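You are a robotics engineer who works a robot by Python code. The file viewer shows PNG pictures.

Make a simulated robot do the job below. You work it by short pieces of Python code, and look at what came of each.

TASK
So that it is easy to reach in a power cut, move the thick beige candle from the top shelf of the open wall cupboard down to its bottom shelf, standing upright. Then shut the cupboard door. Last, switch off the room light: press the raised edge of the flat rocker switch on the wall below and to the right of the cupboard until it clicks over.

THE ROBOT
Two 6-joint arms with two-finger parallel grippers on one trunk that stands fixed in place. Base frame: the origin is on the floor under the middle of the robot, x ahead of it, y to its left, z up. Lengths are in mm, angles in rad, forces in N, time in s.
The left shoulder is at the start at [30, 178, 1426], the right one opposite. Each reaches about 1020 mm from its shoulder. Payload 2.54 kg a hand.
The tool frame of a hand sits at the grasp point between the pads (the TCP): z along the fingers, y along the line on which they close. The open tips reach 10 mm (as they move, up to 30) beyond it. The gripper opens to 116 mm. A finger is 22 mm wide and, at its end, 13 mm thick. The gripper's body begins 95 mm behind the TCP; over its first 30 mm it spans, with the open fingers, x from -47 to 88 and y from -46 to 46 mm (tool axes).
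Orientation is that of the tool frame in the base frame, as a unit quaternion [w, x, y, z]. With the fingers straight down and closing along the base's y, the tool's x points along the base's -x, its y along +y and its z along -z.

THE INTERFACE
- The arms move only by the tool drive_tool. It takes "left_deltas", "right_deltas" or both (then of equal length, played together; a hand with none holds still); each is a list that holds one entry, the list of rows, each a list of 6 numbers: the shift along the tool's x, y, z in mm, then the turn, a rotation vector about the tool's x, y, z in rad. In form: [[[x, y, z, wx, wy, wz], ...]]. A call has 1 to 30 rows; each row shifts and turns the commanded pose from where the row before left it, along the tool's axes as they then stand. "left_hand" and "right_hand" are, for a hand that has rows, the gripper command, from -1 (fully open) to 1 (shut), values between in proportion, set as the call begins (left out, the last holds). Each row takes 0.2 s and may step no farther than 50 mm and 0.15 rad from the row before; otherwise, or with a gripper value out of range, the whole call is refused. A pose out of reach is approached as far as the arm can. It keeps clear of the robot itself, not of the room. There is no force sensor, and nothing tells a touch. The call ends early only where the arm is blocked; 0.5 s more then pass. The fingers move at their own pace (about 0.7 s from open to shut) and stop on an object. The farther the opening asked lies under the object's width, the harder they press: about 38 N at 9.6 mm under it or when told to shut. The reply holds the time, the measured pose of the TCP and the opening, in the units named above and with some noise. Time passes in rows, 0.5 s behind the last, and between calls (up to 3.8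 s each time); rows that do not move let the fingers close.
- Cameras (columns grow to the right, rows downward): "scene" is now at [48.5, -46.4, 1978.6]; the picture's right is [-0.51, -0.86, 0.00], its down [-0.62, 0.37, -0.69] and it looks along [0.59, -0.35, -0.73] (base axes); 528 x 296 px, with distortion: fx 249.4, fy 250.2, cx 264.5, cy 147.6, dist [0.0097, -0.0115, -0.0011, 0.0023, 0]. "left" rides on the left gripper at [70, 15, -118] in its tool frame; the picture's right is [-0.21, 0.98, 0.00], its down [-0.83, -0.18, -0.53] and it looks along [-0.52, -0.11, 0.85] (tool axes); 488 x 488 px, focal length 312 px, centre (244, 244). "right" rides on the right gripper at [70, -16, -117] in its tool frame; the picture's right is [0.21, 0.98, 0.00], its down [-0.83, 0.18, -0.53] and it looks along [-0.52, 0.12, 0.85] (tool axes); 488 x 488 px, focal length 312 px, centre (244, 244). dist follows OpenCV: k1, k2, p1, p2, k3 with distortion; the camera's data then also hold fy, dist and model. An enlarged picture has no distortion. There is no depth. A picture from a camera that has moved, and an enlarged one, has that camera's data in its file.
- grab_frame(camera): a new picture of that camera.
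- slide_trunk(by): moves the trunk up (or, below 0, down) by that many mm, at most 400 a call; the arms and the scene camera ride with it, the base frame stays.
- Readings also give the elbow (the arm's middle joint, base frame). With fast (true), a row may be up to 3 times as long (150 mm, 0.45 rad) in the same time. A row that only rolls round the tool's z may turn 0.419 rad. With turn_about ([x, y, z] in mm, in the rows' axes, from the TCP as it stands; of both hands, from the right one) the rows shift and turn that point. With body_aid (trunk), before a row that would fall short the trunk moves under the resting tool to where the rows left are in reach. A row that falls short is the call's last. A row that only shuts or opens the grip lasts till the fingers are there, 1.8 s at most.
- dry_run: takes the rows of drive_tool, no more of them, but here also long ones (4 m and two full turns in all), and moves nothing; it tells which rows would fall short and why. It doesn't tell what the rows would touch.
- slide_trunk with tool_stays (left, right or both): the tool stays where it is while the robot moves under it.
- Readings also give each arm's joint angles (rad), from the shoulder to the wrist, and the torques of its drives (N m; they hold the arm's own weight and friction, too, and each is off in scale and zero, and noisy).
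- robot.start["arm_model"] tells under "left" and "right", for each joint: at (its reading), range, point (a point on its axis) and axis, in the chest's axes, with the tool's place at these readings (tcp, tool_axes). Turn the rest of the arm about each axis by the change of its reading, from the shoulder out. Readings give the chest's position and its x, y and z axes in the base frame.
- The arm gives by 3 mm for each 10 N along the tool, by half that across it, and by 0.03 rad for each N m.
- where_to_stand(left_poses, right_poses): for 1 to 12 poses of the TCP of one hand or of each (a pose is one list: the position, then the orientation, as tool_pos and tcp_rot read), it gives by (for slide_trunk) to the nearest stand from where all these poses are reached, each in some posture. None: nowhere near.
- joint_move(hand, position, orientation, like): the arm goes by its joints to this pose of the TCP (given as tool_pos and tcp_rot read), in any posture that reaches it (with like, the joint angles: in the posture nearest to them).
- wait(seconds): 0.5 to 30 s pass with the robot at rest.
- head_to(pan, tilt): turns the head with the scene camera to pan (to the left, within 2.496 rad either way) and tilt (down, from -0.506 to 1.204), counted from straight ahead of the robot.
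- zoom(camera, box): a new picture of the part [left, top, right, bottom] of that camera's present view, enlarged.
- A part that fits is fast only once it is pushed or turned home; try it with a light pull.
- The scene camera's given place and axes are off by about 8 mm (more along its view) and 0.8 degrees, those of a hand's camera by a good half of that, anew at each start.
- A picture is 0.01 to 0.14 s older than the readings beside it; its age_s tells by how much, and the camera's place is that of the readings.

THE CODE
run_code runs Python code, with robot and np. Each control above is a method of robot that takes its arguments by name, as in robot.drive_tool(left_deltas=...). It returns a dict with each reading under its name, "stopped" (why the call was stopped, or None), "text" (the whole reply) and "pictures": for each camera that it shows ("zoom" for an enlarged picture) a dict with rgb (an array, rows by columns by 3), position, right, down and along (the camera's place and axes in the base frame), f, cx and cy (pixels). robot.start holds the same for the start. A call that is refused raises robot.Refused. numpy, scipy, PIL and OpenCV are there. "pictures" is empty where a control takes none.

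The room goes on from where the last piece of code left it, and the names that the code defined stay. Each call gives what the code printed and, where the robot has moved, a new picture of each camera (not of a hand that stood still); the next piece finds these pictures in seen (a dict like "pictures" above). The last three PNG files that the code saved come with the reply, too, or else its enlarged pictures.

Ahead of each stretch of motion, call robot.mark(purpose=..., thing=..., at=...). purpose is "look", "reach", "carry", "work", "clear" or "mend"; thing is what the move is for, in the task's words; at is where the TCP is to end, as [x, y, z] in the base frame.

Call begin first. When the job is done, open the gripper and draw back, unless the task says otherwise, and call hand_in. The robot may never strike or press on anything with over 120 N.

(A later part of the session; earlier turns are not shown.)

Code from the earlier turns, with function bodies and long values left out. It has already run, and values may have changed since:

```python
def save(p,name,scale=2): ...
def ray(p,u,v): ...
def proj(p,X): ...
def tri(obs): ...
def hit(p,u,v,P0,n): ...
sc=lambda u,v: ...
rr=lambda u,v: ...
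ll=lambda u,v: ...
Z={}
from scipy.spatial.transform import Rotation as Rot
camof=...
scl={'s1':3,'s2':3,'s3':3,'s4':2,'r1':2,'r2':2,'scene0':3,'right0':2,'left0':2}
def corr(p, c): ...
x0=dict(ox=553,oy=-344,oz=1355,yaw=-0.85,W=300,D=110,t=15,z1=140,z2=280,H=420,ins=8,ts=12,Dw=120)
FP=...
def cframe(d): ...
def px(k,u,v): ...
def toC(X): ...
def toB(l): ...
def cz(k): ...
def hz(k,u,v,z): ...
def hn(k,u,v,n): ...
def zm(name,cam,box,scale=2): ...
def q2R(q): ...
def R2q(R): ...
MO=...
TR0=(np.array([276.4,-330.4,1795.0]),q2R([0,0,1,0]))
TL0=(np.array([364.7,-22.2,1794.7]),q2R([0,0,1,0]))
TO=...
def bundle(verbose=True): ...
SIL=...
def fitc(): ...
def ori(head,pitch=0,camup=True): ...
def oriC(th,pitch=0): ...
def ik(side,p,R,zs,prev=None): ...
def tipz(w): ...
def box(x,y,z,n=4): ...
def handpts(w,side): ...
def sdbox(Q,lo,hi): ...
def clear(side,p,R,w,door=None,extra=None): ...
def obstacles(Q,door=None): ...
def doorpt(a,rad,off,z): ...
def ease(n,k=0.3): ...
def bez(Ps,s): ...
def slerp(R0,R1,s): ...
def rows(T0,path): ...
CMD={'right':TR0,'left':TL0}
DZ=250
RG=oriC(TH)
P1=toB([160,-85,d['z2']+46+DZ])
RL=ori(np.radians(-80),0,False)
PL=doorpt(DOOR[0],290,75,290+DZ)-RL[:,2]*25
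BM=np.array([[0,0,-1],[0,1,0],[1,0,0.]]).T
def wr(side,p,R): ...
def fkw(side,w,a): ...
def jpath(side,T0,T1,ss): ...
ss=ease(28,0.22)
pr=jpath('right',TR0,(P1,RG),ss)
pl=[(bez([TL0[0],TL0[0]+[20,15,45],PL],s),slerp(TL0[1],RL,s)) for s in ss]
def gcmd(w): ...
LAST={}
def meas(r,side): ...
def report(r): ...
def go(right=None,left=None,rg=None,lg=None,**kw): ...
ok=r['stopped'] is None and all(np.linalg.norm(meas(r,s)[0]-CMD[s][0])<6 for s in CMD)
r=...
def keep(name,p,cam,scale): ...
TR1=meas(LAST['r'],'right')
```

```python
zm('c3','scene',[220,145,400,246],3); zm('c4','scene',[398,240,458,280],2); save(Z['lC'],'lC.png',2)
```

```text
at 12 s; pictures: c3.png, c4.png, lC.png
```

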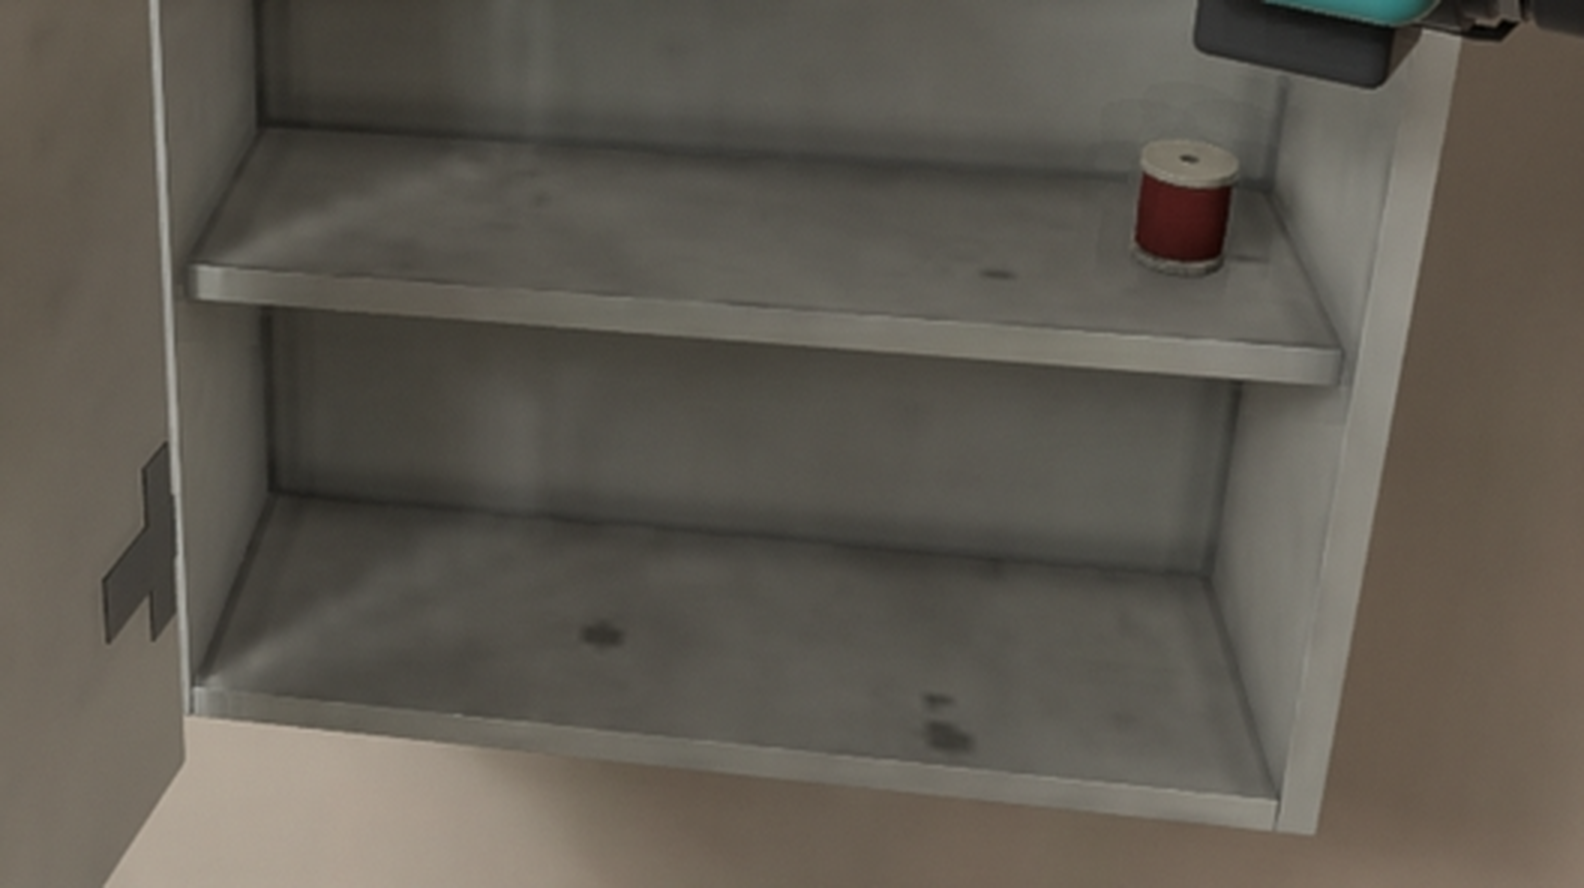

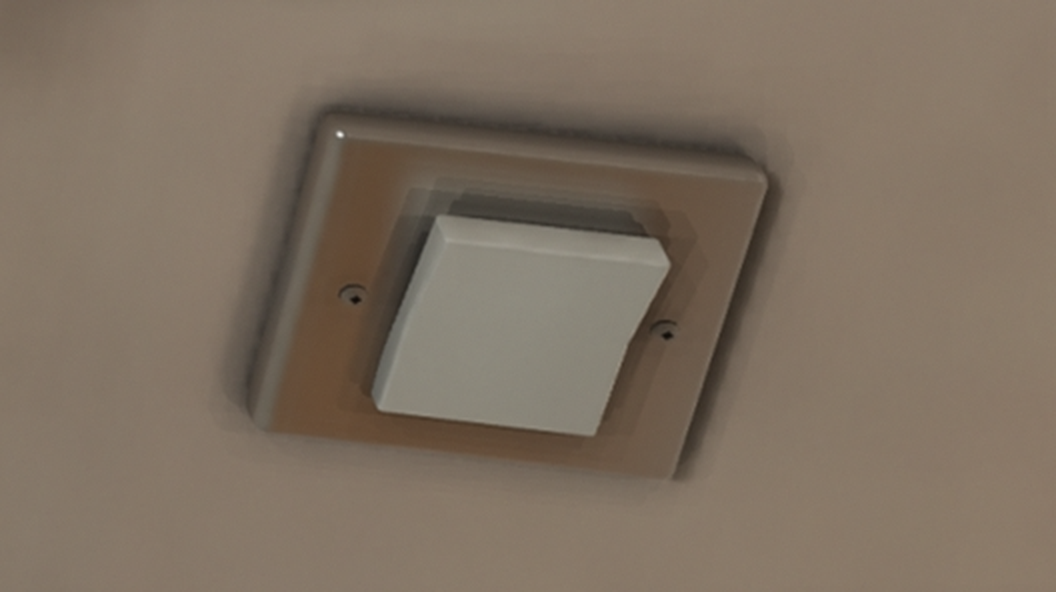

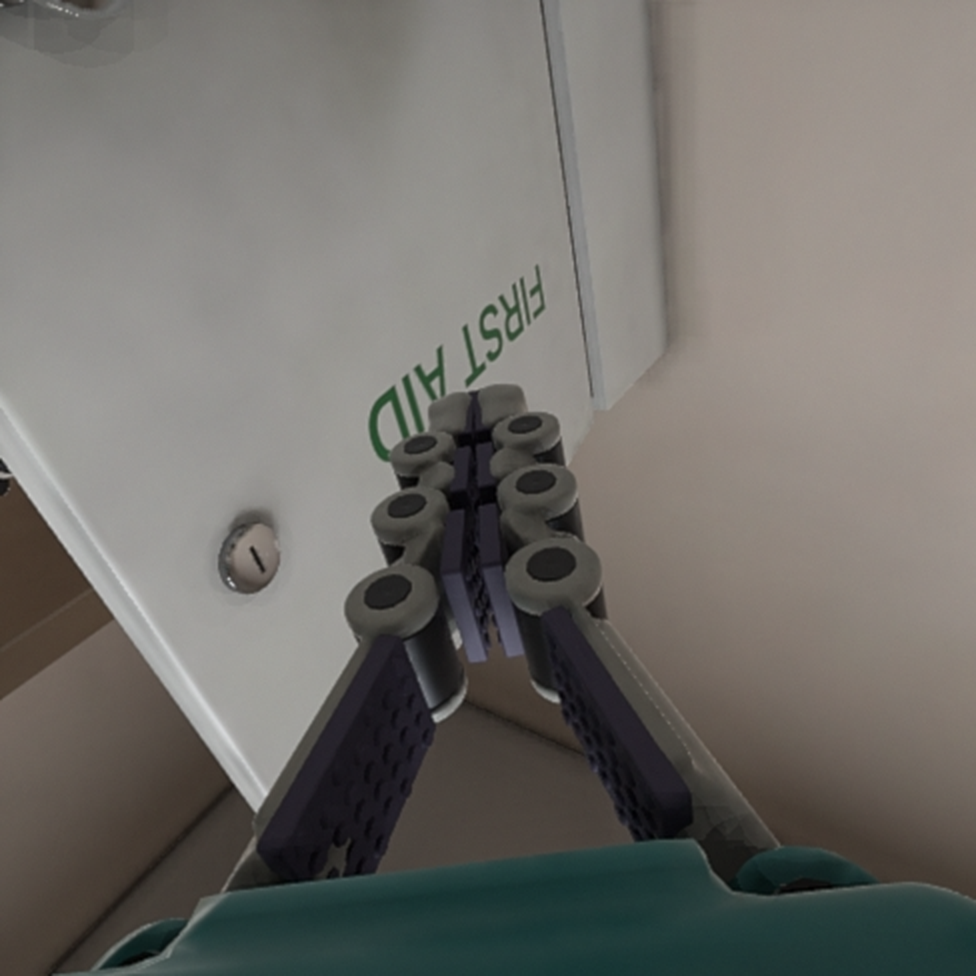

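```python
MO+=[('c1',437,34,'-t,0,H+t'),('c1',466,36,'0,0,H+t'),('c1',452,106,'0,0,H'),('c1',835,238,'0,D,H'),('c1',339,757,'0,ins,z2'),('c1',327,791,'0,ins,z2-ts'),
('rC',445,582,'0,ins,z1'),('rC',577,562,'0,D,z1'),('rC',401,729,'0,0,0'),
('c2',159,93,'0,0,H+t'),('c2',162,138,'0,0,H'),('c2',1519,90,'W,0,H+t'),('c2',1510,140,'W,0,H'),('c2',1569,90,'W+t,0,H+t'),('c2',200,634,'0,ins,z2'),('c2',201,672,'0,ins,z2-ts'),
('c3',191,263,'0,ins,z1'),('c3',192,298,'0,ins,z1-ts'),('c3',260,126,'0,D,z1'),('c3',1341,350,'W,ins,z1'),('c3',1338,385,'W,ins,z1-ts'),('c3',1269,188,'W,D,z1'),('c3',195,687,'0,0,0'),('c3',273,491,'0,D,0'),('c3',1279,801,'W,0,0'),('c3',1210,577,'W,D,0'),('c3',1315,834,'W+t,0,-t')]
FP['spot1']+=[('c3',602,634),('rC',532,874)];FP['spot3'].append(('c3',937,699));FP['spool'].append(('c3',1189,159));FP['wick']+=[('c2',330,270)]
FP['wicktop']=[('c2',330,238),('c1',684,341),('b2',541,327),('s1',624,253)]
FP['h1']+=[('c1',41,536),('c2',85,537)];FP['h2']+=[('c1',50,428),('c2',80,453)];FP['h3']+=[('c1',158,641),('c2',140,586)];FP['h4']+=[('c1',201,353),('c2',127,355)]
FP['doorbh']+=[('c3',185,760),('rC',369,748)]
FP['scrL']=[('s4',382,292),('c4',354,297)];FP['scrR']=[('s4',660,344),('c4',666,333)]
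FP['rkTL']=[('s4',474,265),('c4',446,242)];FP['rkTR']=[('s4',675,303),('c4',670,266)];FP['rkBL']=[('s4',379,376),('c4',379,409)];FP['rkBR']=[('s4',571,413),('c4',594,435)]
x0.update(dict(gy=54,gy2=55,gy3=56,g1=-2,g2=-26,g3=-50)); names=list(x0)
TO+=[('rC',223,396,TR1,'fx,-gy,g1'),('rC',169,454,TR1,'fx,-gy2,g2'),('rC',87,540,TR1,'fx,-gy3,g3'),('rC',728,496,TR1,'fx,gy,g1'),('rC',773,565,TR1,'fx,gy2,g2'),('rC',834,665,TR1,'fx,gy3,g3'),
('c2',651,576,TR1,'fx,-gy,g1'),('c2',753,593,TR1,'fx,-gy2,g2'),('c2',863,611,TR1,'fx,-gy3,g3'),('c2',875,491,TR1,'fx,gy,g1'),('c2',967,502,TR1,'fx,gy2,g2'),('c2',1067,514,TR1,'fx,gy3,g3')]
d,C,P=bundle()
O,U,Nn=cframe(d)
for k in P: print(k,P[k],toC(P[k]))
SIL+=[('c1',496,362),('c1',388,770),('c1',827,447),('c1',668,845),('c2',208,285),('c2',219,595),('c2',455,285),('c2',453,595)]
cf=fitc(); print(cf)
def toT(T,X): return T[1].T@(X-T[0])
def ht(k,u,v,T,ax,val): return toT(T,hit(cz(k),*px(k,u,v),T[0]+T[1][:,ax]*val,T[1][:,ax]))
print('tip+',toT(TR1,tri([(cz('rC'),*px('rC',649,434)),(cz('c2'),*px('c2',755,491))])[0]), ht('c2',750,579,TR1,1,42))
print('tip-',ht('rC',316,364,TR1,1,-42),ht('rC',258,362,TR1,0,10),ht('c2',547,565,TR1,1,-54),ht('c2',547,662,TR1,1,-54))
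print('cam',[ht('c2',*q,TR1,1,-30) for q in [(1307,290),(1442,172),(1508,270),(1378,383),(1420,235)]])
print('underbox',[ht('c3',*q,TR1,0,-47) for q in [(1197,48),(1382,88),(1418,35)]])
print('body',[ht('c2',*q,TR1,1,-46) for q in [(1150,570),(1445,590),(1125,805),(1400,860)]])
```

```text
{'ox': (577.409, 0.638), 'oy': (-342.097, 0.319), 'oz': (1313.138, 0.845), 'yaw': (-0.785, 0.002), 'W': (334.326, 0.498), 'D': (113.466, 0.669), 't': (11.723, 0.248), 'z1': (147.888, 0.611), 'z2': (297.425, 0.69), 'H': (436.195, 0.785), 'ins': (9.561, 0.441), 'ts': (11.088, 0.519), 'Dw': (126.825, 1.818), 'fx': (12.256, 0.621), 'fy': (70.395, 0.48), 'fy2': (71.152, 0.531), 'fy3': (71.552, 0.715), 'f1': (-19.553, 0.777), 'f2': (-43.413, 0.712), 'f3': (-67.199, 0.868), 'gy': (55.546, 0.676), 'gy2': (56.151, 0.697), 'gy3': (56.696, 0.619), 'g1': (-4.178, 1.175), 'g2': (-28.385, 0.955), 'g3': (-53.026, 0.773)}
{'scene': array([-7.179,  4.452,  2.327, -0.018, -0.001,  0.005]), 'right': array([ 3.397, -0.555, -6.116, -0.004, -0.004, -0.005]), 'left': array([ 0.777,  1.712, -7.046, -0.003,  0.012, -0.001])}
rms 0.6769567612365133 [(('c1', '0,D,H'), -4.5), (('rC', '0,D,z1'), -3.1), (('c1', '0,D,H'), 2.6), (('c1', '0,ins,z2-ts'), 2.2), (('rC', '0,ins,z1'), 2.1), ('prior', 2.0)]
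spot1 [ 520.694 -466.521 1313.006] [128.119  47.786  -0.132]
spot2 [ 419.512 -521.12  1311.913] [238.25   14.768  -1.226]
spot3 [ 431.172 -530.51  1314.341] [236.655  29.653   1.203]
spool [ 411.079 -596.129 1493.292] [297.285  61.802 180.154]
wick [ 585.529 -398.697 1711.873] [ 34.314  45.739 398.734]
h1 [ 530.044 -287.913 1657.576] [ -4.873 -71.802 344.438]
h2 [ 529.816 -287.683 1679.028] [ -4.875 -72.126 365.889]
h3 [ 546.156 -310.955 1638.374] [  0.047 -44.12  325.236]
h4 [ 546.343 -310.648 1698.242] [ -0.302 -44.204 385.104]
doorbf [ 357.001  -35.653 1301.855] [ -61.103 -372.497  -11.283]
doortf [ 357.005  -34.416 1757.119] [ -61.982 -373.368  443.98 ]
doorbh [ 559.255 -327.072 1302.881] [  2.196 -23.463 -10.258]
wicktop [ 586.043 -399.581 1720.698] [ 34.576  46.728 407.56 ]
scrL [ 283.337 -806.418 1143.218] [ 536.352  120.    -169.92 ]
scrR [ 239.279 -849.488 1143.888] [ 597.96   119.258 -169.251]
rkTL [ 270.478 -808.152 1167.958] [ 546.665  112.126 -145.18 ]
rkTR [ 239.152 -836.814 1169.946] [ 589.081  110.211 -143.193]
rkBL [ 274.231 -809.554 1117.068] [ 545.005  115.772 -196.07 ]
rkBR [ 243.715 -840.657 1116.558] [ 588.576  116.156 -196.58 ]
(array([34.898, 45.122, 35.753]), array([-0.092, -0.501, -0.125,  0.47 , -0.278,  0.453,  0.215, -0.177,
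       -0.807, -0.139,  0.942, -0.113, -0.302, -0.294,  0.159,  0.534,
       -0.099,  0.24 ,  0.153, -0.24 ]))
tip+ [12.329 42.788 21.456] [-9.555 42.    21.208]
tip- [ 13.35  -42.     19.055] [ 10.    -56.09   20.852] [ 12.218 -54.     20.668] [ -9.256 -54.     20.149]
cam [array([  75.808,  -30.   , -120.591]), array([  95.975,  -30.   , -139.252]), array([  80.863,  -30.   , -151.873]), array([  60.943,  -30.   , -134.613]), array([  85.807,  -30.   , -137.456])]
underbox [array([ -47.   ,   -7.48 , -106.565]), array([ -47.   ,   -7.44 , -141.234]), array([ -47.   ,   25.531, -140.087])]
body [array([  26.757,  -46.   , -104.464]), array([  30.085,  -46.   , -153.742]), array([ -18.479,  -46.   , -105.357]), array([ -18.565,  -46.   , -154.29 ])]
at 12 s; pictures: none, as the robot has not moved
```

```python
def tipz(w):
    dy=w/2+13.5-33; return 7+np.sqrt(47**2-dy**2)-27
def handpts(w,side):
    t=tipz(w); L={}
    for s,nm in((1,'f+'),(-1,'f-')):
        L[nm]=np.r_[box((-11,11),(s*w/2,s*(w/2+14)),(t-20,t)),box((-13,13),(s*w/2,s*(w/2+23)),(t-85,t-18),6)]
    L['body']=box((-27,30),(-46,46),(-155,-98),6)
    L['ubox']=box((-47,-20),(-25,25),(-145,-102))
    cy=-16 if side=='right' else 15
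    L['cam']=np.r_[box((58,88),(cy-18,cy+18),(-155,-114)),box((88,98),(cy-18,cy+18),(-150,-128))]
    a=np.linspace(0,2*np.pi,16,endpoint=False)
    L['wrist']=np.array([[r*np.cos(q),r*np.sin(q),z] for q in a for z,r in((-155,35),(-175,35),(-195,40),(-220,50),(-245,55),(-275,50))])
    return L
CAND=np.array([35,45.5,d['z2']]); HG=54
RG=oriC(63); A=RG[:,2]
PGR=toB(CAND+[0,0,HG])-A*15+RG[:,1]*1.5
OFF=meas(LAST['r'],'right')[0]-CMD['right'][0]; print('off',OFF)
PPRE=PGR-A*55
print(clear('right',PGR,RG,84)[:6])
ss=ease(8,0.4)
R0=CMD['right'][1]
pr=[(bez([CMD['right'][0],PPRE-A*45-OFF,PPRE-OFF],s),slerp(R0,RG,s)) for s in ss]
print([clear('right',a+OFF,Ra,84)[0] for a,Ra in pr])
robot.mark(purpose='reach',thing='thick beige candle',at=[float(x) for x in PGR])
r=go(pr)
zm('d1','right',[110,20,400,310],2); zm('d2','scene',[225,50,365,150],3)
```

```text
off [-1.237  1.774  1.357]
[(4.7, 'f-', 'L'), (7.0, 'ubox', 'up'), (9.9, 'cam', 'top'), (13.9, 'f+', 'back'), (14.3, 'f-', 'door'), (27.0, 'body', 'up')]
[(45.9, 'f+', 'up'), (37.3, 'f+', 'up'), (36.8, 'f+', 'up'), (38.7, 'f+', 'up'), (31.6, 'body', 'up'), (27.5, 'body', 'up'), (21.5, 'ubox', 'up'), (19.8, 'ubox', 'up')]
t 14.0 stopped None chest [2.8, -0.0, 1176.5]
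right [ 519.2 -422.2 1663.7] C [ 97.813  15.411 350.562] err [-0.817  1.692  0.494] [ 0.003 -0.     0.   ] w 83.8 q [0.899, 0.031, 0.0, 1.143, 1.573, 1.218, 1.569] tq [0.27, -13.81, 0.56, -12.76, 1.83, -0.06, -0.05]
left [ 461.8  -14.3 1600.6] C [-150.264 -313.428  287.462] err [-2.458 -0.535  0.357] [ 0.002  0.002 -0.002] w 0.2 q [0.131, -0.079, 0.0, 1.342, 1.569, 1.532, -1.569] tq [0.67, -7.36, -0.81, -14.7, 2.17, -0.05, 0.11]
at 14 s; pictures: scene, right, left, d1.png, d2.png
```

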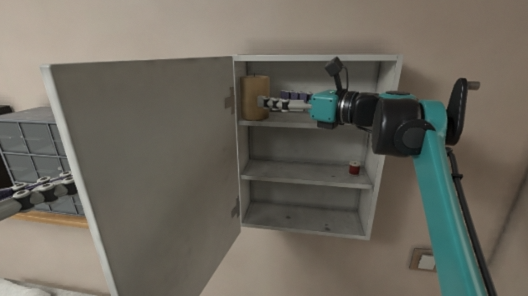

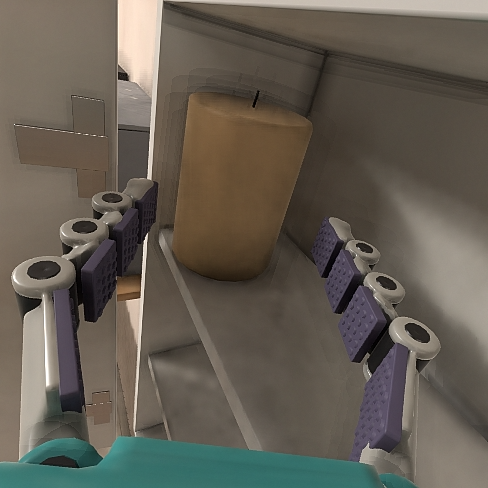

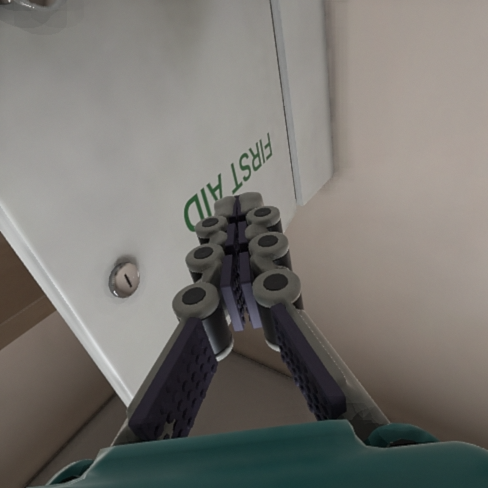

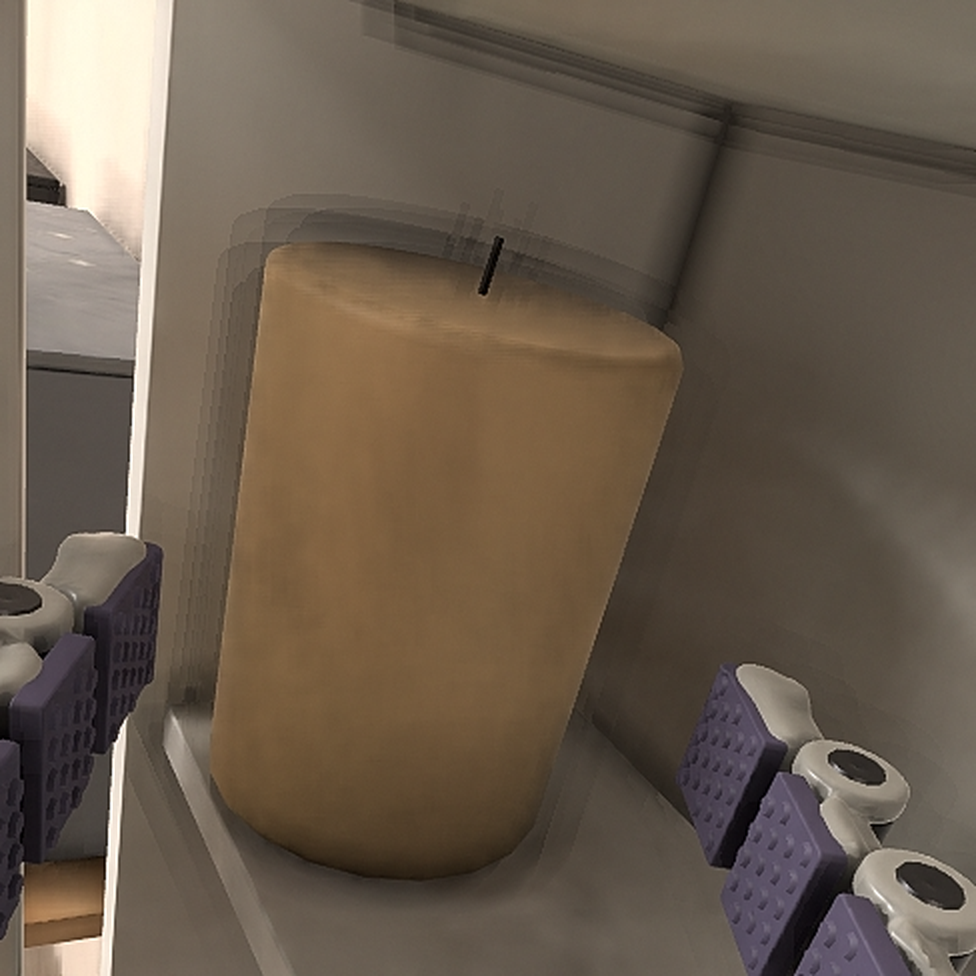

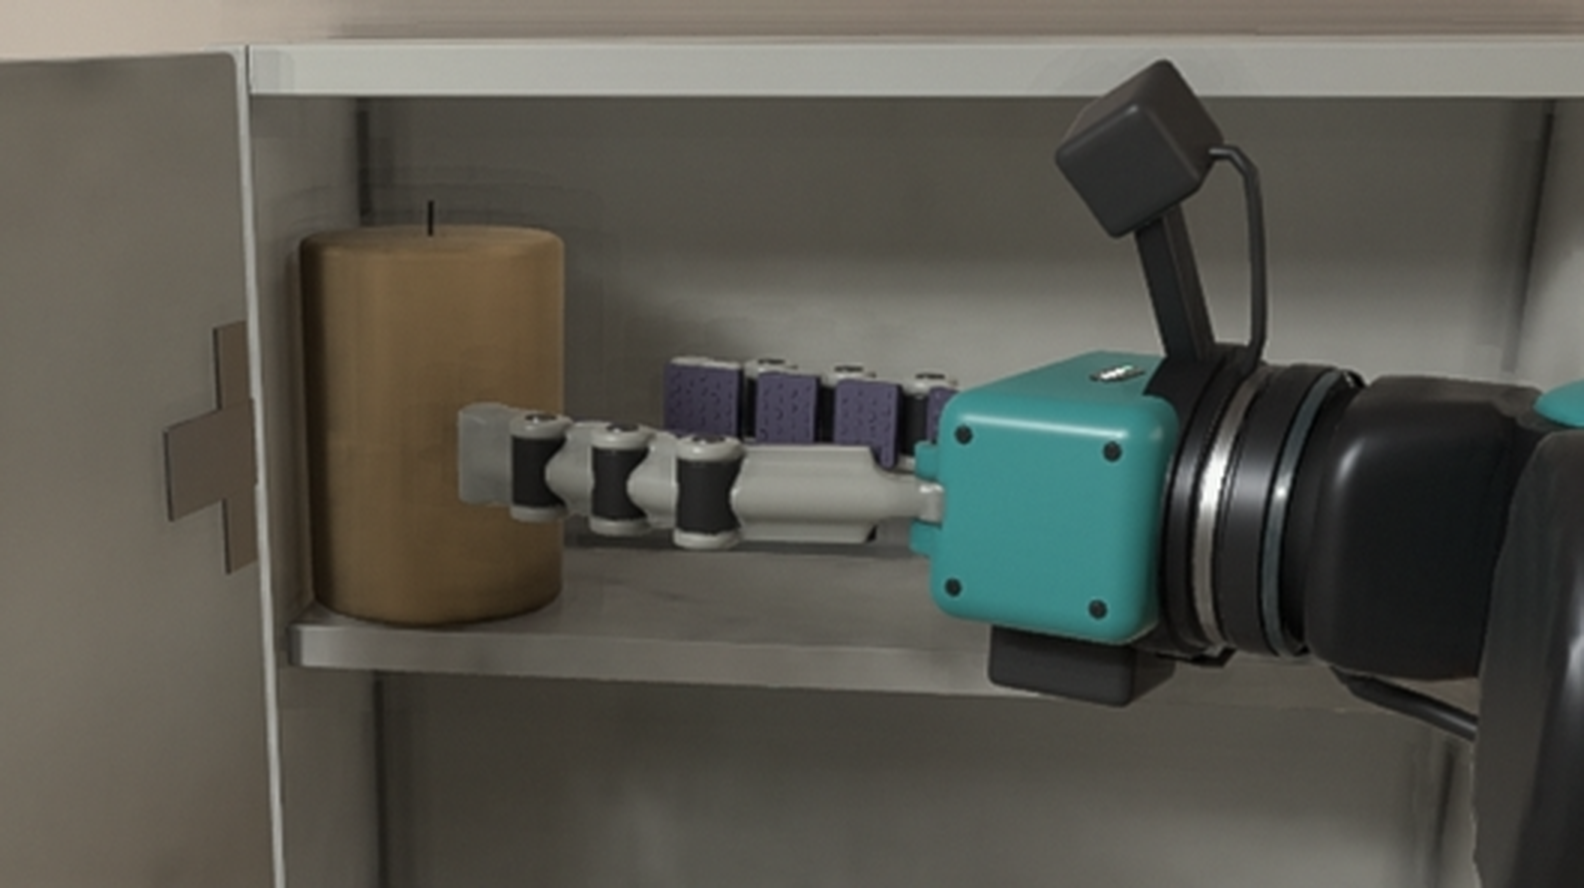

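```python
TR2=meas(LAST['r'],'right')
W=tri([(cz('d1'),*px('d1',483,294)),(cz('d2'),*px('d2',430,235))]); print('wick',toC(W[0]),W[1],toT(TR2,W[0]))
SIL0=SIL; SIL=[('d1',266,265),('d1',211,765),('d1',682,362),('d1',538,810),('d2',301,250),('d2',314,580),('d2',564,250),('d2',563,580)]
cf=fitc(); print(cf, toT(TR2,toB([cf[0][0],cf[0][1],d['z2']])))
print('shelf corner',toC(tri([(cz('d1'),*px('d1',171,706)),(cz('d2'),*px('d2',291,624))])[0]))
tp=tri([(cz('d1'),*px('d1',724,666)),(cz('d2'),*px('d2',668,364))]); print('tip+',toT(TR2,tp[0]),tp[1])
tp=tri([(cz('d1'),*px('d1',70,535)),(cz('d2'),*px('d2',461,410))]); print('tip- outer',toT(TR2,tp[0]),tp[1])
```

```text
wick [ 34.466  44.934 398.229] [0.5, 0.5] [47.667 -2.222 69.853]
(array([35.2  , 44.396, 35.536]), array([ 0.253, -0.325, -0.216,  0.132,  0.046,  0.018,  0.084,  0.009])) [-53.137  -2.371  68.956]
shelf corner [  1.48    8.002 298.06 ]
tip+ [11.622 43.229 21.455] [0.6, 0.6]
tip- outer [ 12.308 -54.359  19.23 ] [0.9, 0.9]
at 14 s; pictures: none, as the robot has not moved
```

```python
p0,R0=CMD['right']; p1=p0+R0@np.array([0.5,-0.8,55.5])
robot.mark(purpose='reach',thing='thick beige candle',at=[float(x) for x in p1+OFF])
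r=go([(p0+(p1-p0)*s,R0) for s in ease(6,0.4)])
if r['stopped'] is None:
    r=go([CMD['right']],rg=1.0)
zm('e1','scene',[225,50,365,150],3)
```

```text
t 15.6 stopped None chest [2.1, -1.1, 1175.7]
right [ 571.7 -403.2 1665.8] C [ 47.272  39.136 352.662] err [-0.841  2.743  2.094] [ 0.005 -0.    -0.001] w 83.8 q [0.778, 0.094, 0.0, 1.134, 1.573, 1.096, 1.569] tq [0.24, -16.2, 0.56, -13.07, 1.8, -0.1, -0.05]
left [ 461.8  -12.4 1601.3] C [-151.608 -314.77   288.162] err [-2.458  1.365  1.057] [ 0.004  0.005 -0.006] w 0.2 q [0.133, -0.079, 0.0, 1.342, 1.569, 1.532, -1.569] tq [0.47, -8.04, -0.95, -14.69, 2.2, -0.04, 0.08]
t 16.7 stopped None chest [2.1, -1.0, 1175.6]
right [ 571.5 -402.8 1663.7] C [ 47.13   38.712 350.562] err [-1.041  3.143 -0.006] [0.006 0.    0.003] w 71.3 q [0.778, 0.094, 0.0, 1.136, 1.573, 1.096, 1.571] tq [0.59, -15.35, 0.26, -13.29, 1.91, -0.07, 0.0]
left [ 461.8  -12.4 1601.2] C [-151.608 -314.77   288.062] err [-2.458  1.365  0.957] [ 0.004  0.002 -0.004] w 0.2 q [0.131, -0.079, 0.0, 1.342, 1.569, 1.532, -1.569] tq [0.78, -7.83, -0.76, -14.9, 2.16, -0.06, 0.1]
at 17 s; pictures: scene, right, e1.png
```

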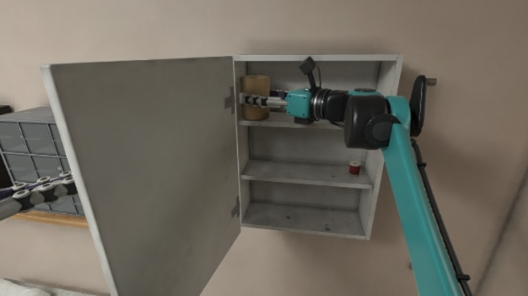

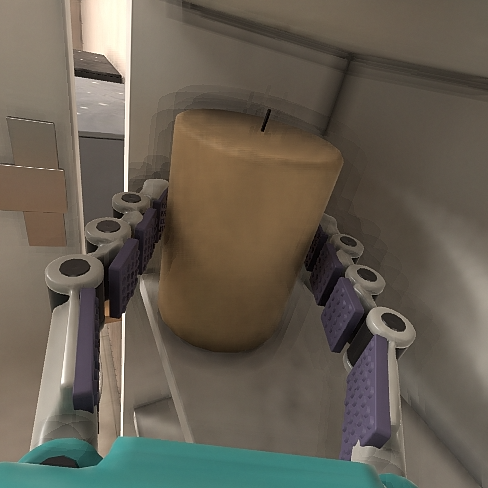

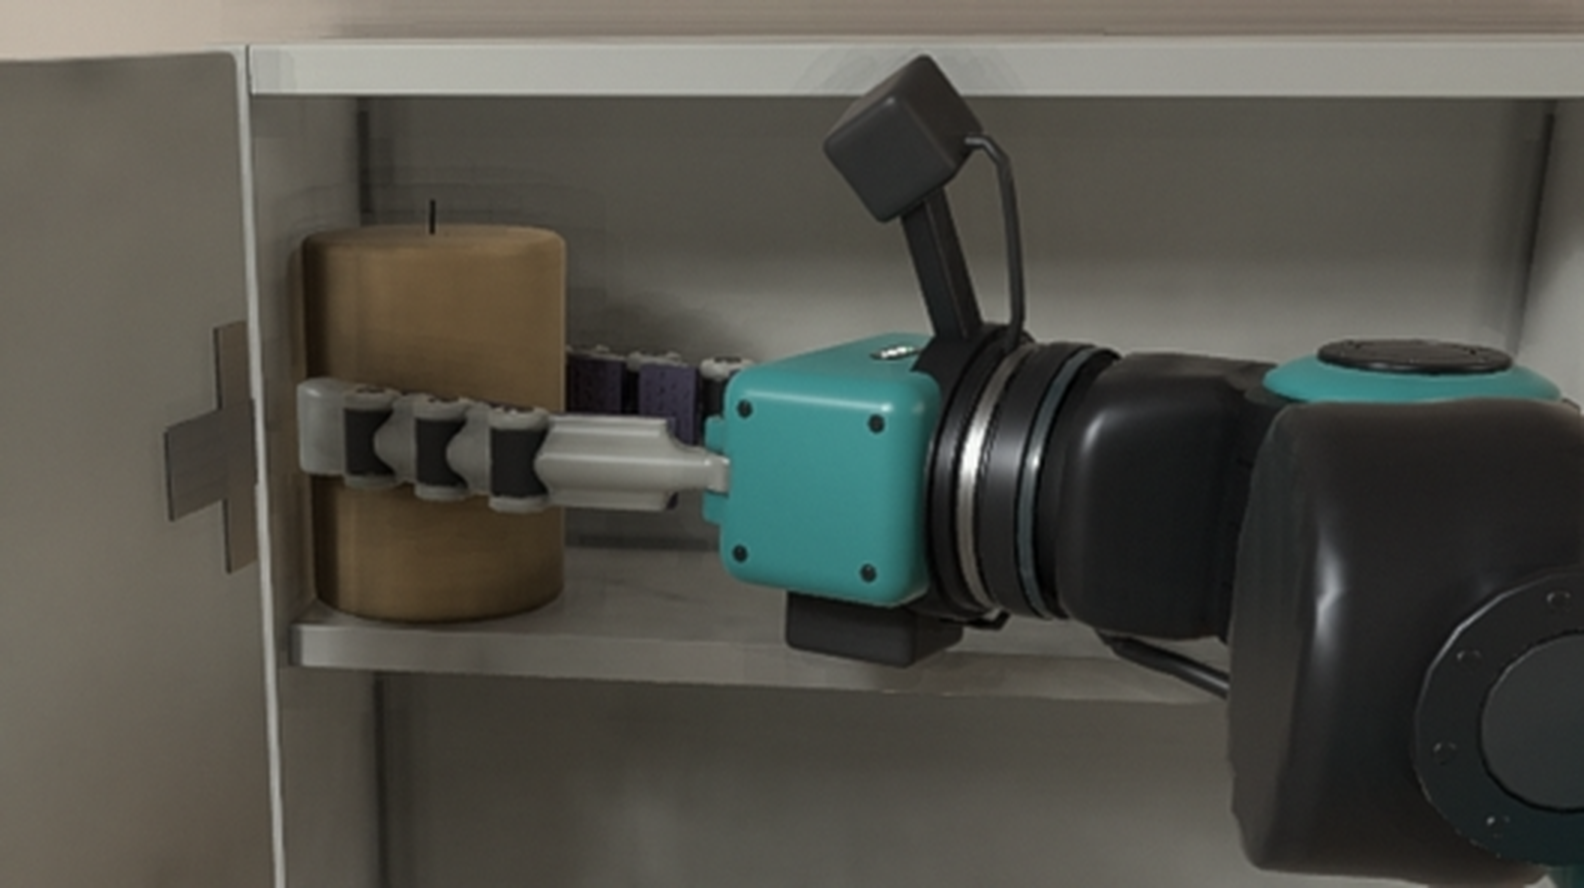

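```python
TG=meas(LAST['r'],'right')
CT=toT(TG,toB([35.8,45.5,d['z2']])); print('candle base in tool',CT)
aa=np.linspace(0,2*np.pi,24,endpoint=False)
LOAD=np.array([CT+[h,35.6*np.cos(q),35.6*np.sin(q)] for q in aa for h in np.linspace(0,101,8)]+[CT+[110,0,0]])
OFF=np.array([-1.,2.3,0.5])
def cpose(c,th):  # commanded pose for the candle base at cupboard coordinates c
    R=oriC(th); return toB(c)-R@CT-OFF,R
from scipy.interpolate import PchipInterpolator
def spline(WP,n,k=0.25,wts=None):
    WP=np.array(WP,float); dl=np.linalg.norm(np.diff(WP[:,:3],axis=0),axis=1)
    if wts is not None: dl=dl*np.array(wts)
    t=np.r_[0,np.cumsum(dl)]/dl.sum(); return PchipInterpolator(t,WP)(ease(n,k))
c0=toC(CMD['right'][0]+OFF+CMD['right'][1]@CT); print(c0)
z2=d['z2']
WP=[[*c0,63],[39,45,z2+8,63],[62,25,z2+11,62],[105,-35,z2+8,57],[130,-62,z2-50,53],[145,-64,90,47],[150,-50,22,45],[152,-35,14,45]]
Q=spline(WP,22,0.22,wts=[2.5,1.5,1.1,1,0.8,1,1.2])
pr=[cpose(q[:3],q[3]) for q in Q]
for q,(a,Ra) in zip(Q,pr): print(q,clear('right',a+OFF,Ra,71,extra=LOAD)[:2],ik('right',a,Ra,1176)[0])
print(robot.dry_run(right_deltas=rows(CMD['right'],pr))['text'])
```

```text
candle base in tool [-53.14    1.134  13.147]
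[ 36.498  46.315 297.928]
[ 36.651  46.253 299.72   63.   ] [(1.1, 'load', 'L'), (2.3, 'load', 'up')] [0.776 0.109 1.139 1.571 1.091 1.571]
[ 38.044  45.528 304.253  63.   ] [(2.5, 'load', 'L'), (5.2, 'f-', 'L')] [0.78  0.113 1.123 1.571 1.094 1.571]
[ 42.748  42.306 306.699  62.908] [(7.2, 'load', 'L'), (9.3, 'load', 'up')] [0.79  0.106 1.116 1.571 1.103 1.571]
[ 54.504  32.265 308.159  62.404] [(10.7, 'load', 'up'), (18.0, 'load', 'top')] [0.816 0.073 1.114 1.571 1.12  1.571]
[ 67.335  18.86  308.377  61.614] [(11.0, 'load', 'up'), (17.8, 'load', 'top')] [0.845 0.027 1.116 1.571 1.136 1.571]
[ 80.341   0.775 307.906  60.282] [(10.5, 'load', 'up'), (18.3, 'load', 'top')] [ 0.875 -0.037  1.117  1.571  1.143  1.571]
[ 93.193 -18.671 306.942  58.639] [(9.5, 'load', 'up'), (26.8, 'load', 'top')] [ 0.907 -0.106  1.115  1.571  1.146  1.571]
[104.547 -34.458 305.501  57.063] [(11.7, 'load', 'up'), (29.7, 'load', 'top')] [ 0.938 -0.163  1.111  1.571  1.149  1.571]
[114.646 -46.711 295.128  55.658] [(20.8, 'load', 'up'), (40.0, 'f+', 'up')] [ 0.966 -0.219  1.133  1.571  1.153  1.571]
[123.75  -57.212 272.252  54.276] [(27.0, 'f+', 'up'), (31.4, 'load', 'up')] [ 0.994 -0.282  1.191  1.571  1.156  1.571]
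[130.07  -62.012 247.057  52.98 ] [(26.3, 'f+', 'up'), (36.2, 'load', 'up')] [ 1.01  -0.329  1.257  1.571  1.15   1.571]
[134.02  -62.709 221.321  51.745] [(27.5, 'f+', 'up'), (36.9, 'load', 'up')] [ 1.015 -0.362  1.327  1.571  1.134  1.571]
[137.223 -63.246 191.786  50.529] [(37.4, 'load', 'up'), (41.6, 'f+', 'up')] [ 1.018 -0.393  1.407  1.571  1.116  1.571]
[139.863 -63.633 160.457  49.366] [(39.7, 'load', 'mid'), (45.2, 'load', 'up')] [ 1.019 -0.417  1.494  1.571  1.096  1.571]
[142.124 -63.878 129.34   48.291] [(37.9, 'load', 'mid'), (38.2, 'f+', 'mid')] [ 1.019 -0.432  1.583  1.571  1.077  1.571]
[144.19  -63.99  100.439  47.338] [(30.5, 'f+', 'mid'), (38.0, 'load', 'mid')] [ 1.019 -0.438  1.669  1.571  1.061  1.571]
[146.12  -63.313  74.271  46.475] [(30.2, 'f+', 'mid'), (37.3, 'load', 'mid')] [ 1.018 -0.433  1.753  1.571  1.045  1.571]
[147.682 -59.511  48.451  45.612] [(33.5, 'load', 'mid'), (36.1, 'f+', 'mid')] [ 1.013 -0.41   1.845  1.571  1.025  1.571]
[149.121 -53.717  29.09   45.085] [(28.5, 'load', 'mid'), (34.3, 'load', 'bot')] [ 1.009 -0.374  1.924  1.571  1.011  1.571]
[150.524 -47.016  19.189  45.   ] [(22.3, 'load', 'bot'), (26.8, 'load', 'mid')] [ 1.008 -0.337  1.971  1.571  1.009  1.571]
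[151.611 -38.275  15.062  45.   ] [(15.3, 'load', 'bot'), (24.1, 'load', 'mid')] [ 1.005 -0.3    1.999  1.571  1.006  1.571]
[152. -35.  14.  45.] [(14.0, 'load', 'bot'), (23.6, 'load', 'mid')] [ 1.004 -0.287  2.007  1.571  1.004  1.571]
right hand would fall short: row 11, 12, 13, 14, 15, 16, 17, 18, 19 (row 11: the arm would meet the robot's body; short by 25.0 mm and 0.017 rad; the last pose is in reach with the trunk moved by 50.0 mm; with body_aid the robot looks for a place from which the rows are in reach)
at 17 s; pictures: scene
```

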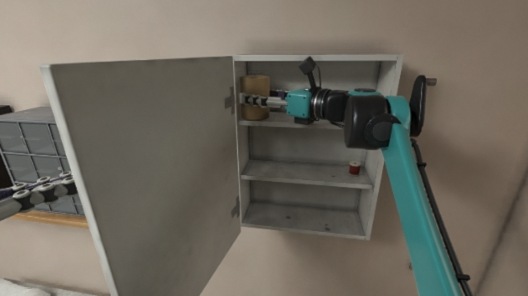

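```python
WP=[[*c0,63],[39,45,z2+8,63],[62,25,z2+11,63],[108,-36,z2+9,63],[135,-62,z2-50,62],[152,-62,90,60],[158,-50,24,57],[160,-32,14,55]]
Q=spline(WP,22,0.22,wts=[2.5,1.5,1.1,1,0.8,1,1.2])
pr=[cpose(q[:3],q[3]) for q in Q]
for q,(a,Ra) in zip(Q,pr): print(q,clear('right',a+OFF,Ra,71,extra=LOAD)[:2],ik('right',a,Ra,1176)[0][:3])
pe=cpose([160,50,0],50); print(clear('right',pe[0]+OFF,pe[1],88)[:4])
print(robot.dry_run(right_deltas=rows(CMD['right'],pr))['text'])
```

```text
[ 36.655  46.251 299.746  63.   ] [(1.1, 'load', 'L'), (2.3, 'load', 'up')] [0.776 0.109 1.139]
[ 38.08   45.508 304.317  63.   ] [(2.5, 'load', 'L'), (5.3, 'f-', 'L')] [0.78  0.113 1.123]
[ 42.932  42.139 306.742  63.   ] [(7.4, 'load', 'L'), (9.3, 'load', 'up')] [0.791 0.107 1.115]
[ 54.913  31.82  308.188  63.   ] [(10.8, 'load', 'up'), (18.0, 'load', 'top')] [0.82  0.079 1.114]
[ 68.029  18.202 308.39   63.   ] [(11.0, 'load', 'up'), (17.8, 'load', 'top')] [0.853 0.041 1.116]
[ 81.6    -0.026 308.081  63.   ] [(10.7, 'load', 'up'), (18.1, 'load', 'top')] [ 0.891 -0.007  1.118]
[ 95.122 -19.432 307.454  63.   ] [(10.0, 'load', 'up'), (27.0, 'load', 'top')] [ 0.933 -0.057  1.118]
[107.2   -35.119 306.508  63.   ] [(12.9, 'load', 'up'), (28.7, 'load', 'top')] [ 0.972 -0.095  1.118]
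[117.978 -47.109 296.803  62.837] [(21.1, 'load', 'up'), (40.1, 'load', 'top')] [ 1.009 -0.135  1.145]
[127.82  -57.459 273.749  62.432] [(25.4, 'f+', 'up'), (31.5, 'load', 'up')] [ 1.042 -0.186  1.212]
[134.885 -61.997 247.965  62.008] [(23.7, 'f+', 'up'), (36.0, 'load', 'up')] [ 1.065 -0.221  1.288]
[139.365 -62.    222.043  61.678] [(23.7, 'f+', 'up'), (36.0, 'load', 'up')] [ 1.077 -0.239  1.365]
[142.999 -62.    192.192  61.371] [(36.0, 'load', 'up'), (37.2, 'f+', 'up')] [ 1.086 -0.253  1.455]
[146.015 -62.    160.478  61.049] [(38.1, 'load', 'mid'), (43.7, 'load', 'up')] [ 1.094 -0.261  1.55 ]
[148.638 -62.    128.972  60.673] [(32.8, 'f+', 'mid'), (36.0, 'load', 'mid')] [ 1.101 -0.261  1.647]
[151.095 -62.     99.743  60.204] [(24.1, 'f+', 'mid'), (36.0, 'load', 'mid')] [ 1.106 -0.254  1.74 ]
[153.494 -61.298  73.208  59.553] [(23.6, 'f+', 'mid'), (35.3, 'load', 'mid')] [ 1.111 -0.241  1.827]
[155.596 -57.679  47.295  58.569] [(31.7, 'load', 'mid'), (32.0, 'f+', 'mid')] [ 1.11  -0.216  1.917]
[157.392 -52.218  28.497  57.428] [(27.2, 'load', 'mid'), (33.0, 'load', 'bot')] [ 1.107 -0.19   1.985]
[158.816 -44.632  19.162  56.298] [(21.2, 'load', 'bot'), (25.0, 'load', 'mid')] [ 1.1   -0.168  2.022]
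[159.699 -35.385  15.05   55.345] [(15.1, 'load', 'bot'), (22.8, 'load', 'mid')] [ 1.09  -0.147  2.04 ]
[160. -32.  14.  55.] [(14.0, 'load', 'bot'), (22.6, 'load', 'mid')] [ 1.086 -0.139  2.045]
[(8.4, 'ubox', 'bot'), (15.4, 'f+', 'back'), (26.1, 'body', 'bot'), (28.8, 'f+', 'wall')]
every row is in reach
at 17 s; pictures: scene
```

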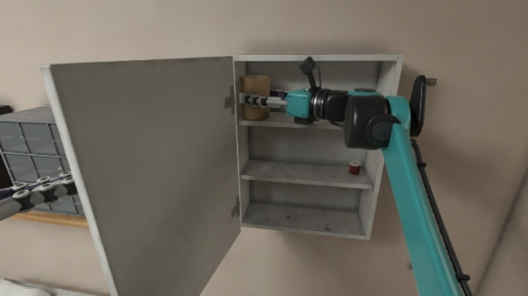

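```python
WP=[[*c0,63],[39,45,z2+9,63],[62,25,z2+12,63],[112,-43,z2+10,63],[136,-63,z2-50,62],[152,-63,90,60],[158,-53,24,57],[160,-36,14,55]]
Q=spline(WP,23,0.22,wts=[2.5,1.5,1.1,1,0.8,1,1.2])
pr=[cpose(q[:3],q[3]) for q in Q]
print(min(clear('right',a+OFF,Ra,71,extra=LOAD)[0] for a,Ra in pr[3:]))
t=robot.dry_run(right_deltas=rows(CMD['right'],pr))['text']; print(t)
if t.startswith('every row'):
    robot.mark(purpose='carry',thing='thick beige candle',at=[float(x) for x in cpose([160,50,0],50)[0]+OFF])
    r=go(pr)
    zm('f1','scene',[225,150,405,251],3)
```

```text
(11.4, 'load', 'up')
every row is in reach
t 21.7 stopped None chest [1.9, -1.1, 1175.6]
right [ 426.  -430.9 1379.3] C [169.824 -44.391  66.162] err [-0.736  2.453 -0.478] [-0.001  0.002  0.001] w 71.3 q [1.096, -0.175, 0.0, 2.025, 1.574, 1.271, 1.569] tq [0.91, -8.77, 0.5, -13.51, 2.63, -0.06, -0.02]
left [ 462.   -12.5 1601.2] C [-151.679 -314.558  288.062] err [-2.258  1.265  0.957] [ 0.007  0.003 -0.005] w 0.2 q [0.131, -0.077, 0.0, 1.342, 1.569, 1.532, -1.569] tq [0.72, -8.13, -0.8, -14.76, 2.19, -0.01, 0.09]
at 22 s; pictures: scene, right, f1.png
```

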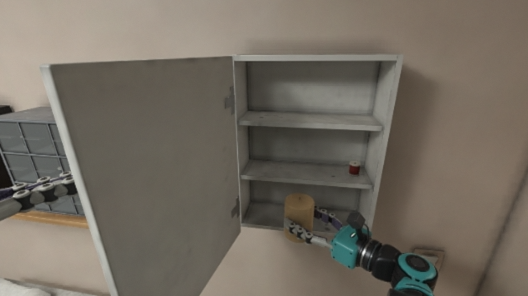

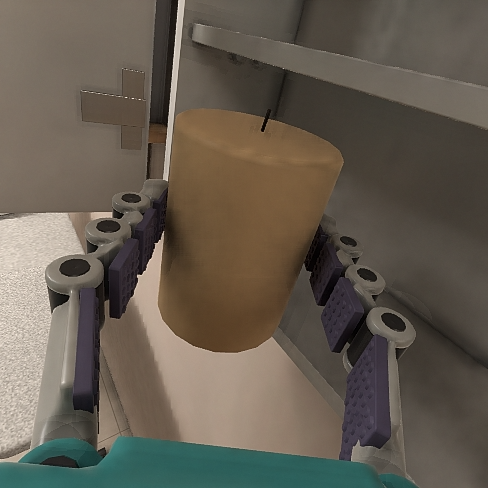

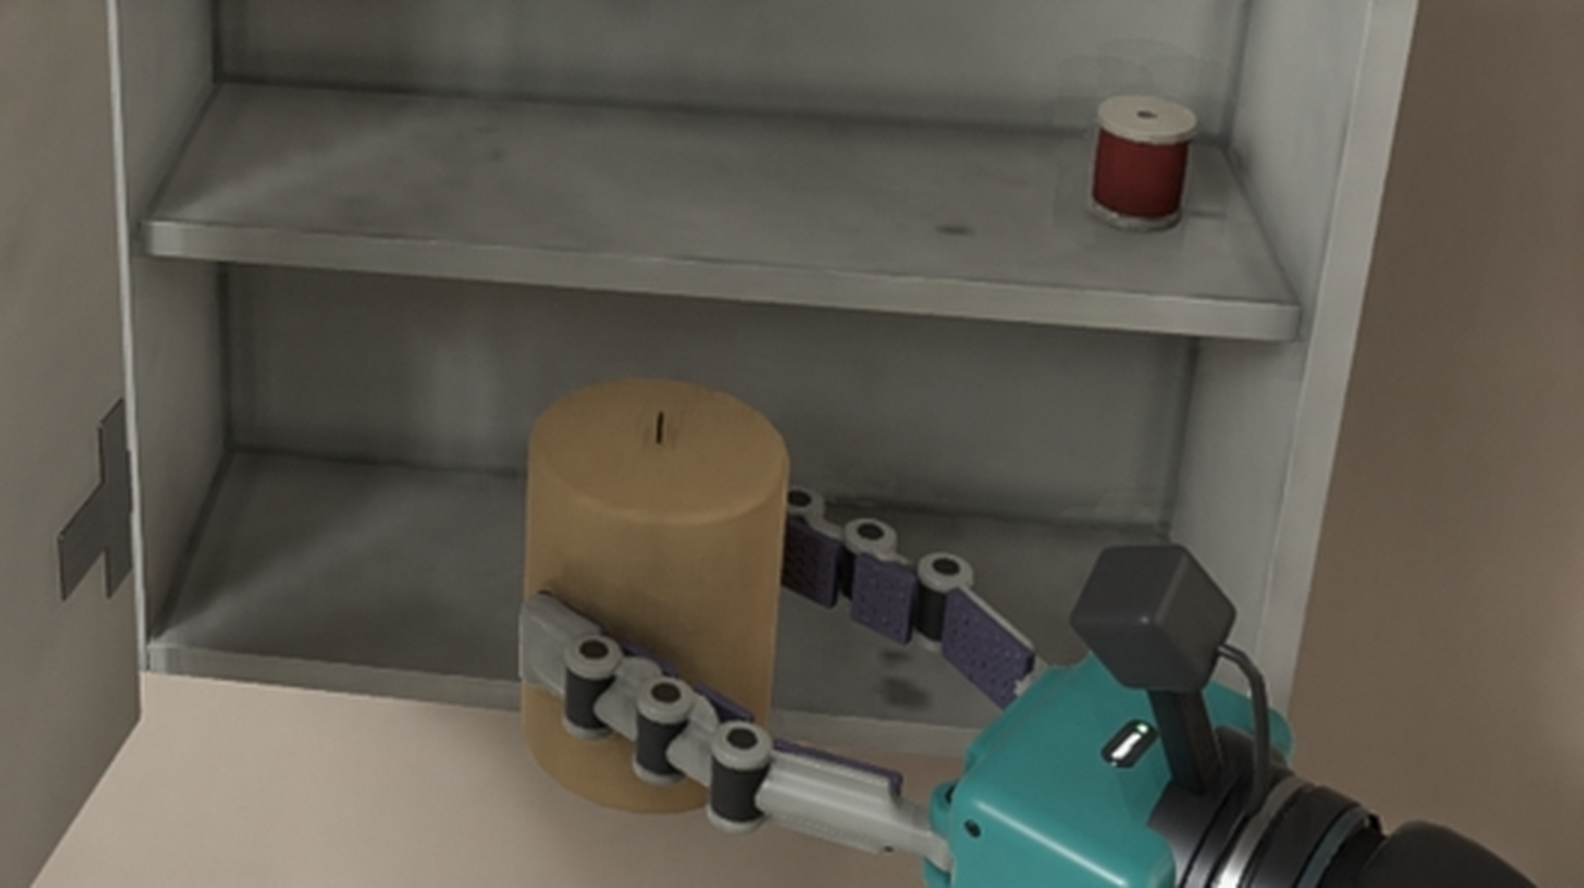

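```python
WP=[[160,-36,14,55],[160,10,13,51],[160,43,10,48],[160,50,5,48],[160,50,-0.5,48]]
Q=spline(WP,11,0.35,wts=[1,1.2,2.2,3.5])
pr=[cpose(q[:3],q[3]) for q in Q]
for q,(a,Ra) in zip(Q,pr): print(q,clear('right',a+OFF,Ra,71,extra=LOAD)[:2])
robot.mark(purpose='carry',thing='thick beige candle',at=[float(x) for x in pr[-1][0]+OFF])
r=go(pr)
zm('g1','scene',[225,150,405,251],3)
```

```text
[160.    -32.693  13.994  54.717] [(14.0, 'load', 'bot'), (22.8, 'load', 'mid')]
[160.    -23.508  13.915  53.93 ] [(13.9, 'load', 'bot'), (21.9, 'load', 'mid')]
[160.    -10.427  13.66   52.798] [(13.7, 'load', 'bot'), (22.1, 'load', 'mid')]
[160.      3.93   13.222  51.539] [(13.2, 'load', 'bot'), (14.7, 'load', 'mid')]
[160.     17.878  12.65   50.229] [(12.7, 'load', 'bot'), (14.1, 'load', 'mid')]
[160.     31.72   11.675  48.779] [(11.7, 'load', 'bot'), (15.1, 'load', 'mid')]
[160.     42.375  10.152  48.005] [(10.2, 'load', 'bot'), (16.6, 'load', 'mid')]
[160.     49.194   6.565  48.   ] [(6.6, 'load', 'bot'), (16.2, 'ubox', 'bot')]
[160.     50.      2.891  48.   ] [(2.9, 'load', 'bot'), (13.0, 'ubox', 'bot')]
[160.     50.      0.399  48.   ] [(0.4, 'load', 'bot'), (11.4, 'ubox', 'bot')]
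[160.   50.   -0.5  48. ] [(-0.5, 'load', 'bot'), (10.9, 'ubox', 'bot')]
t 24.3 stopped None chest [2.1, -1.3, 1175.6]
right [ 486.7 -492.2 1366.1] C [170.31   41.876  52.962] err [-0.845  0.31   0.822] [-0.002 -0.004  0.   ] w 71.3 q [1.0, 0.007, 0.0, 2.089, 1.567, 1.051, 1.571] tq [0.86, -13.03, 0.4, -13.45, 2.57, 0.01, -0.06]
left [ 462.   -12.8 1601.1] C [-151.467 -314.346  287.962] err [-2.258  0.965  0.857] [ 0.002  0.004 -0.004] w 0.2 q [0.131, -0.077, 0.0, 1.342, 1.569, 1.532, -1.569] tq [0.67, -7.72, -0.8, -14.87, 2.2, -0.05, 0.12]
at 24 s; pictures: scene, right, g1.png
```

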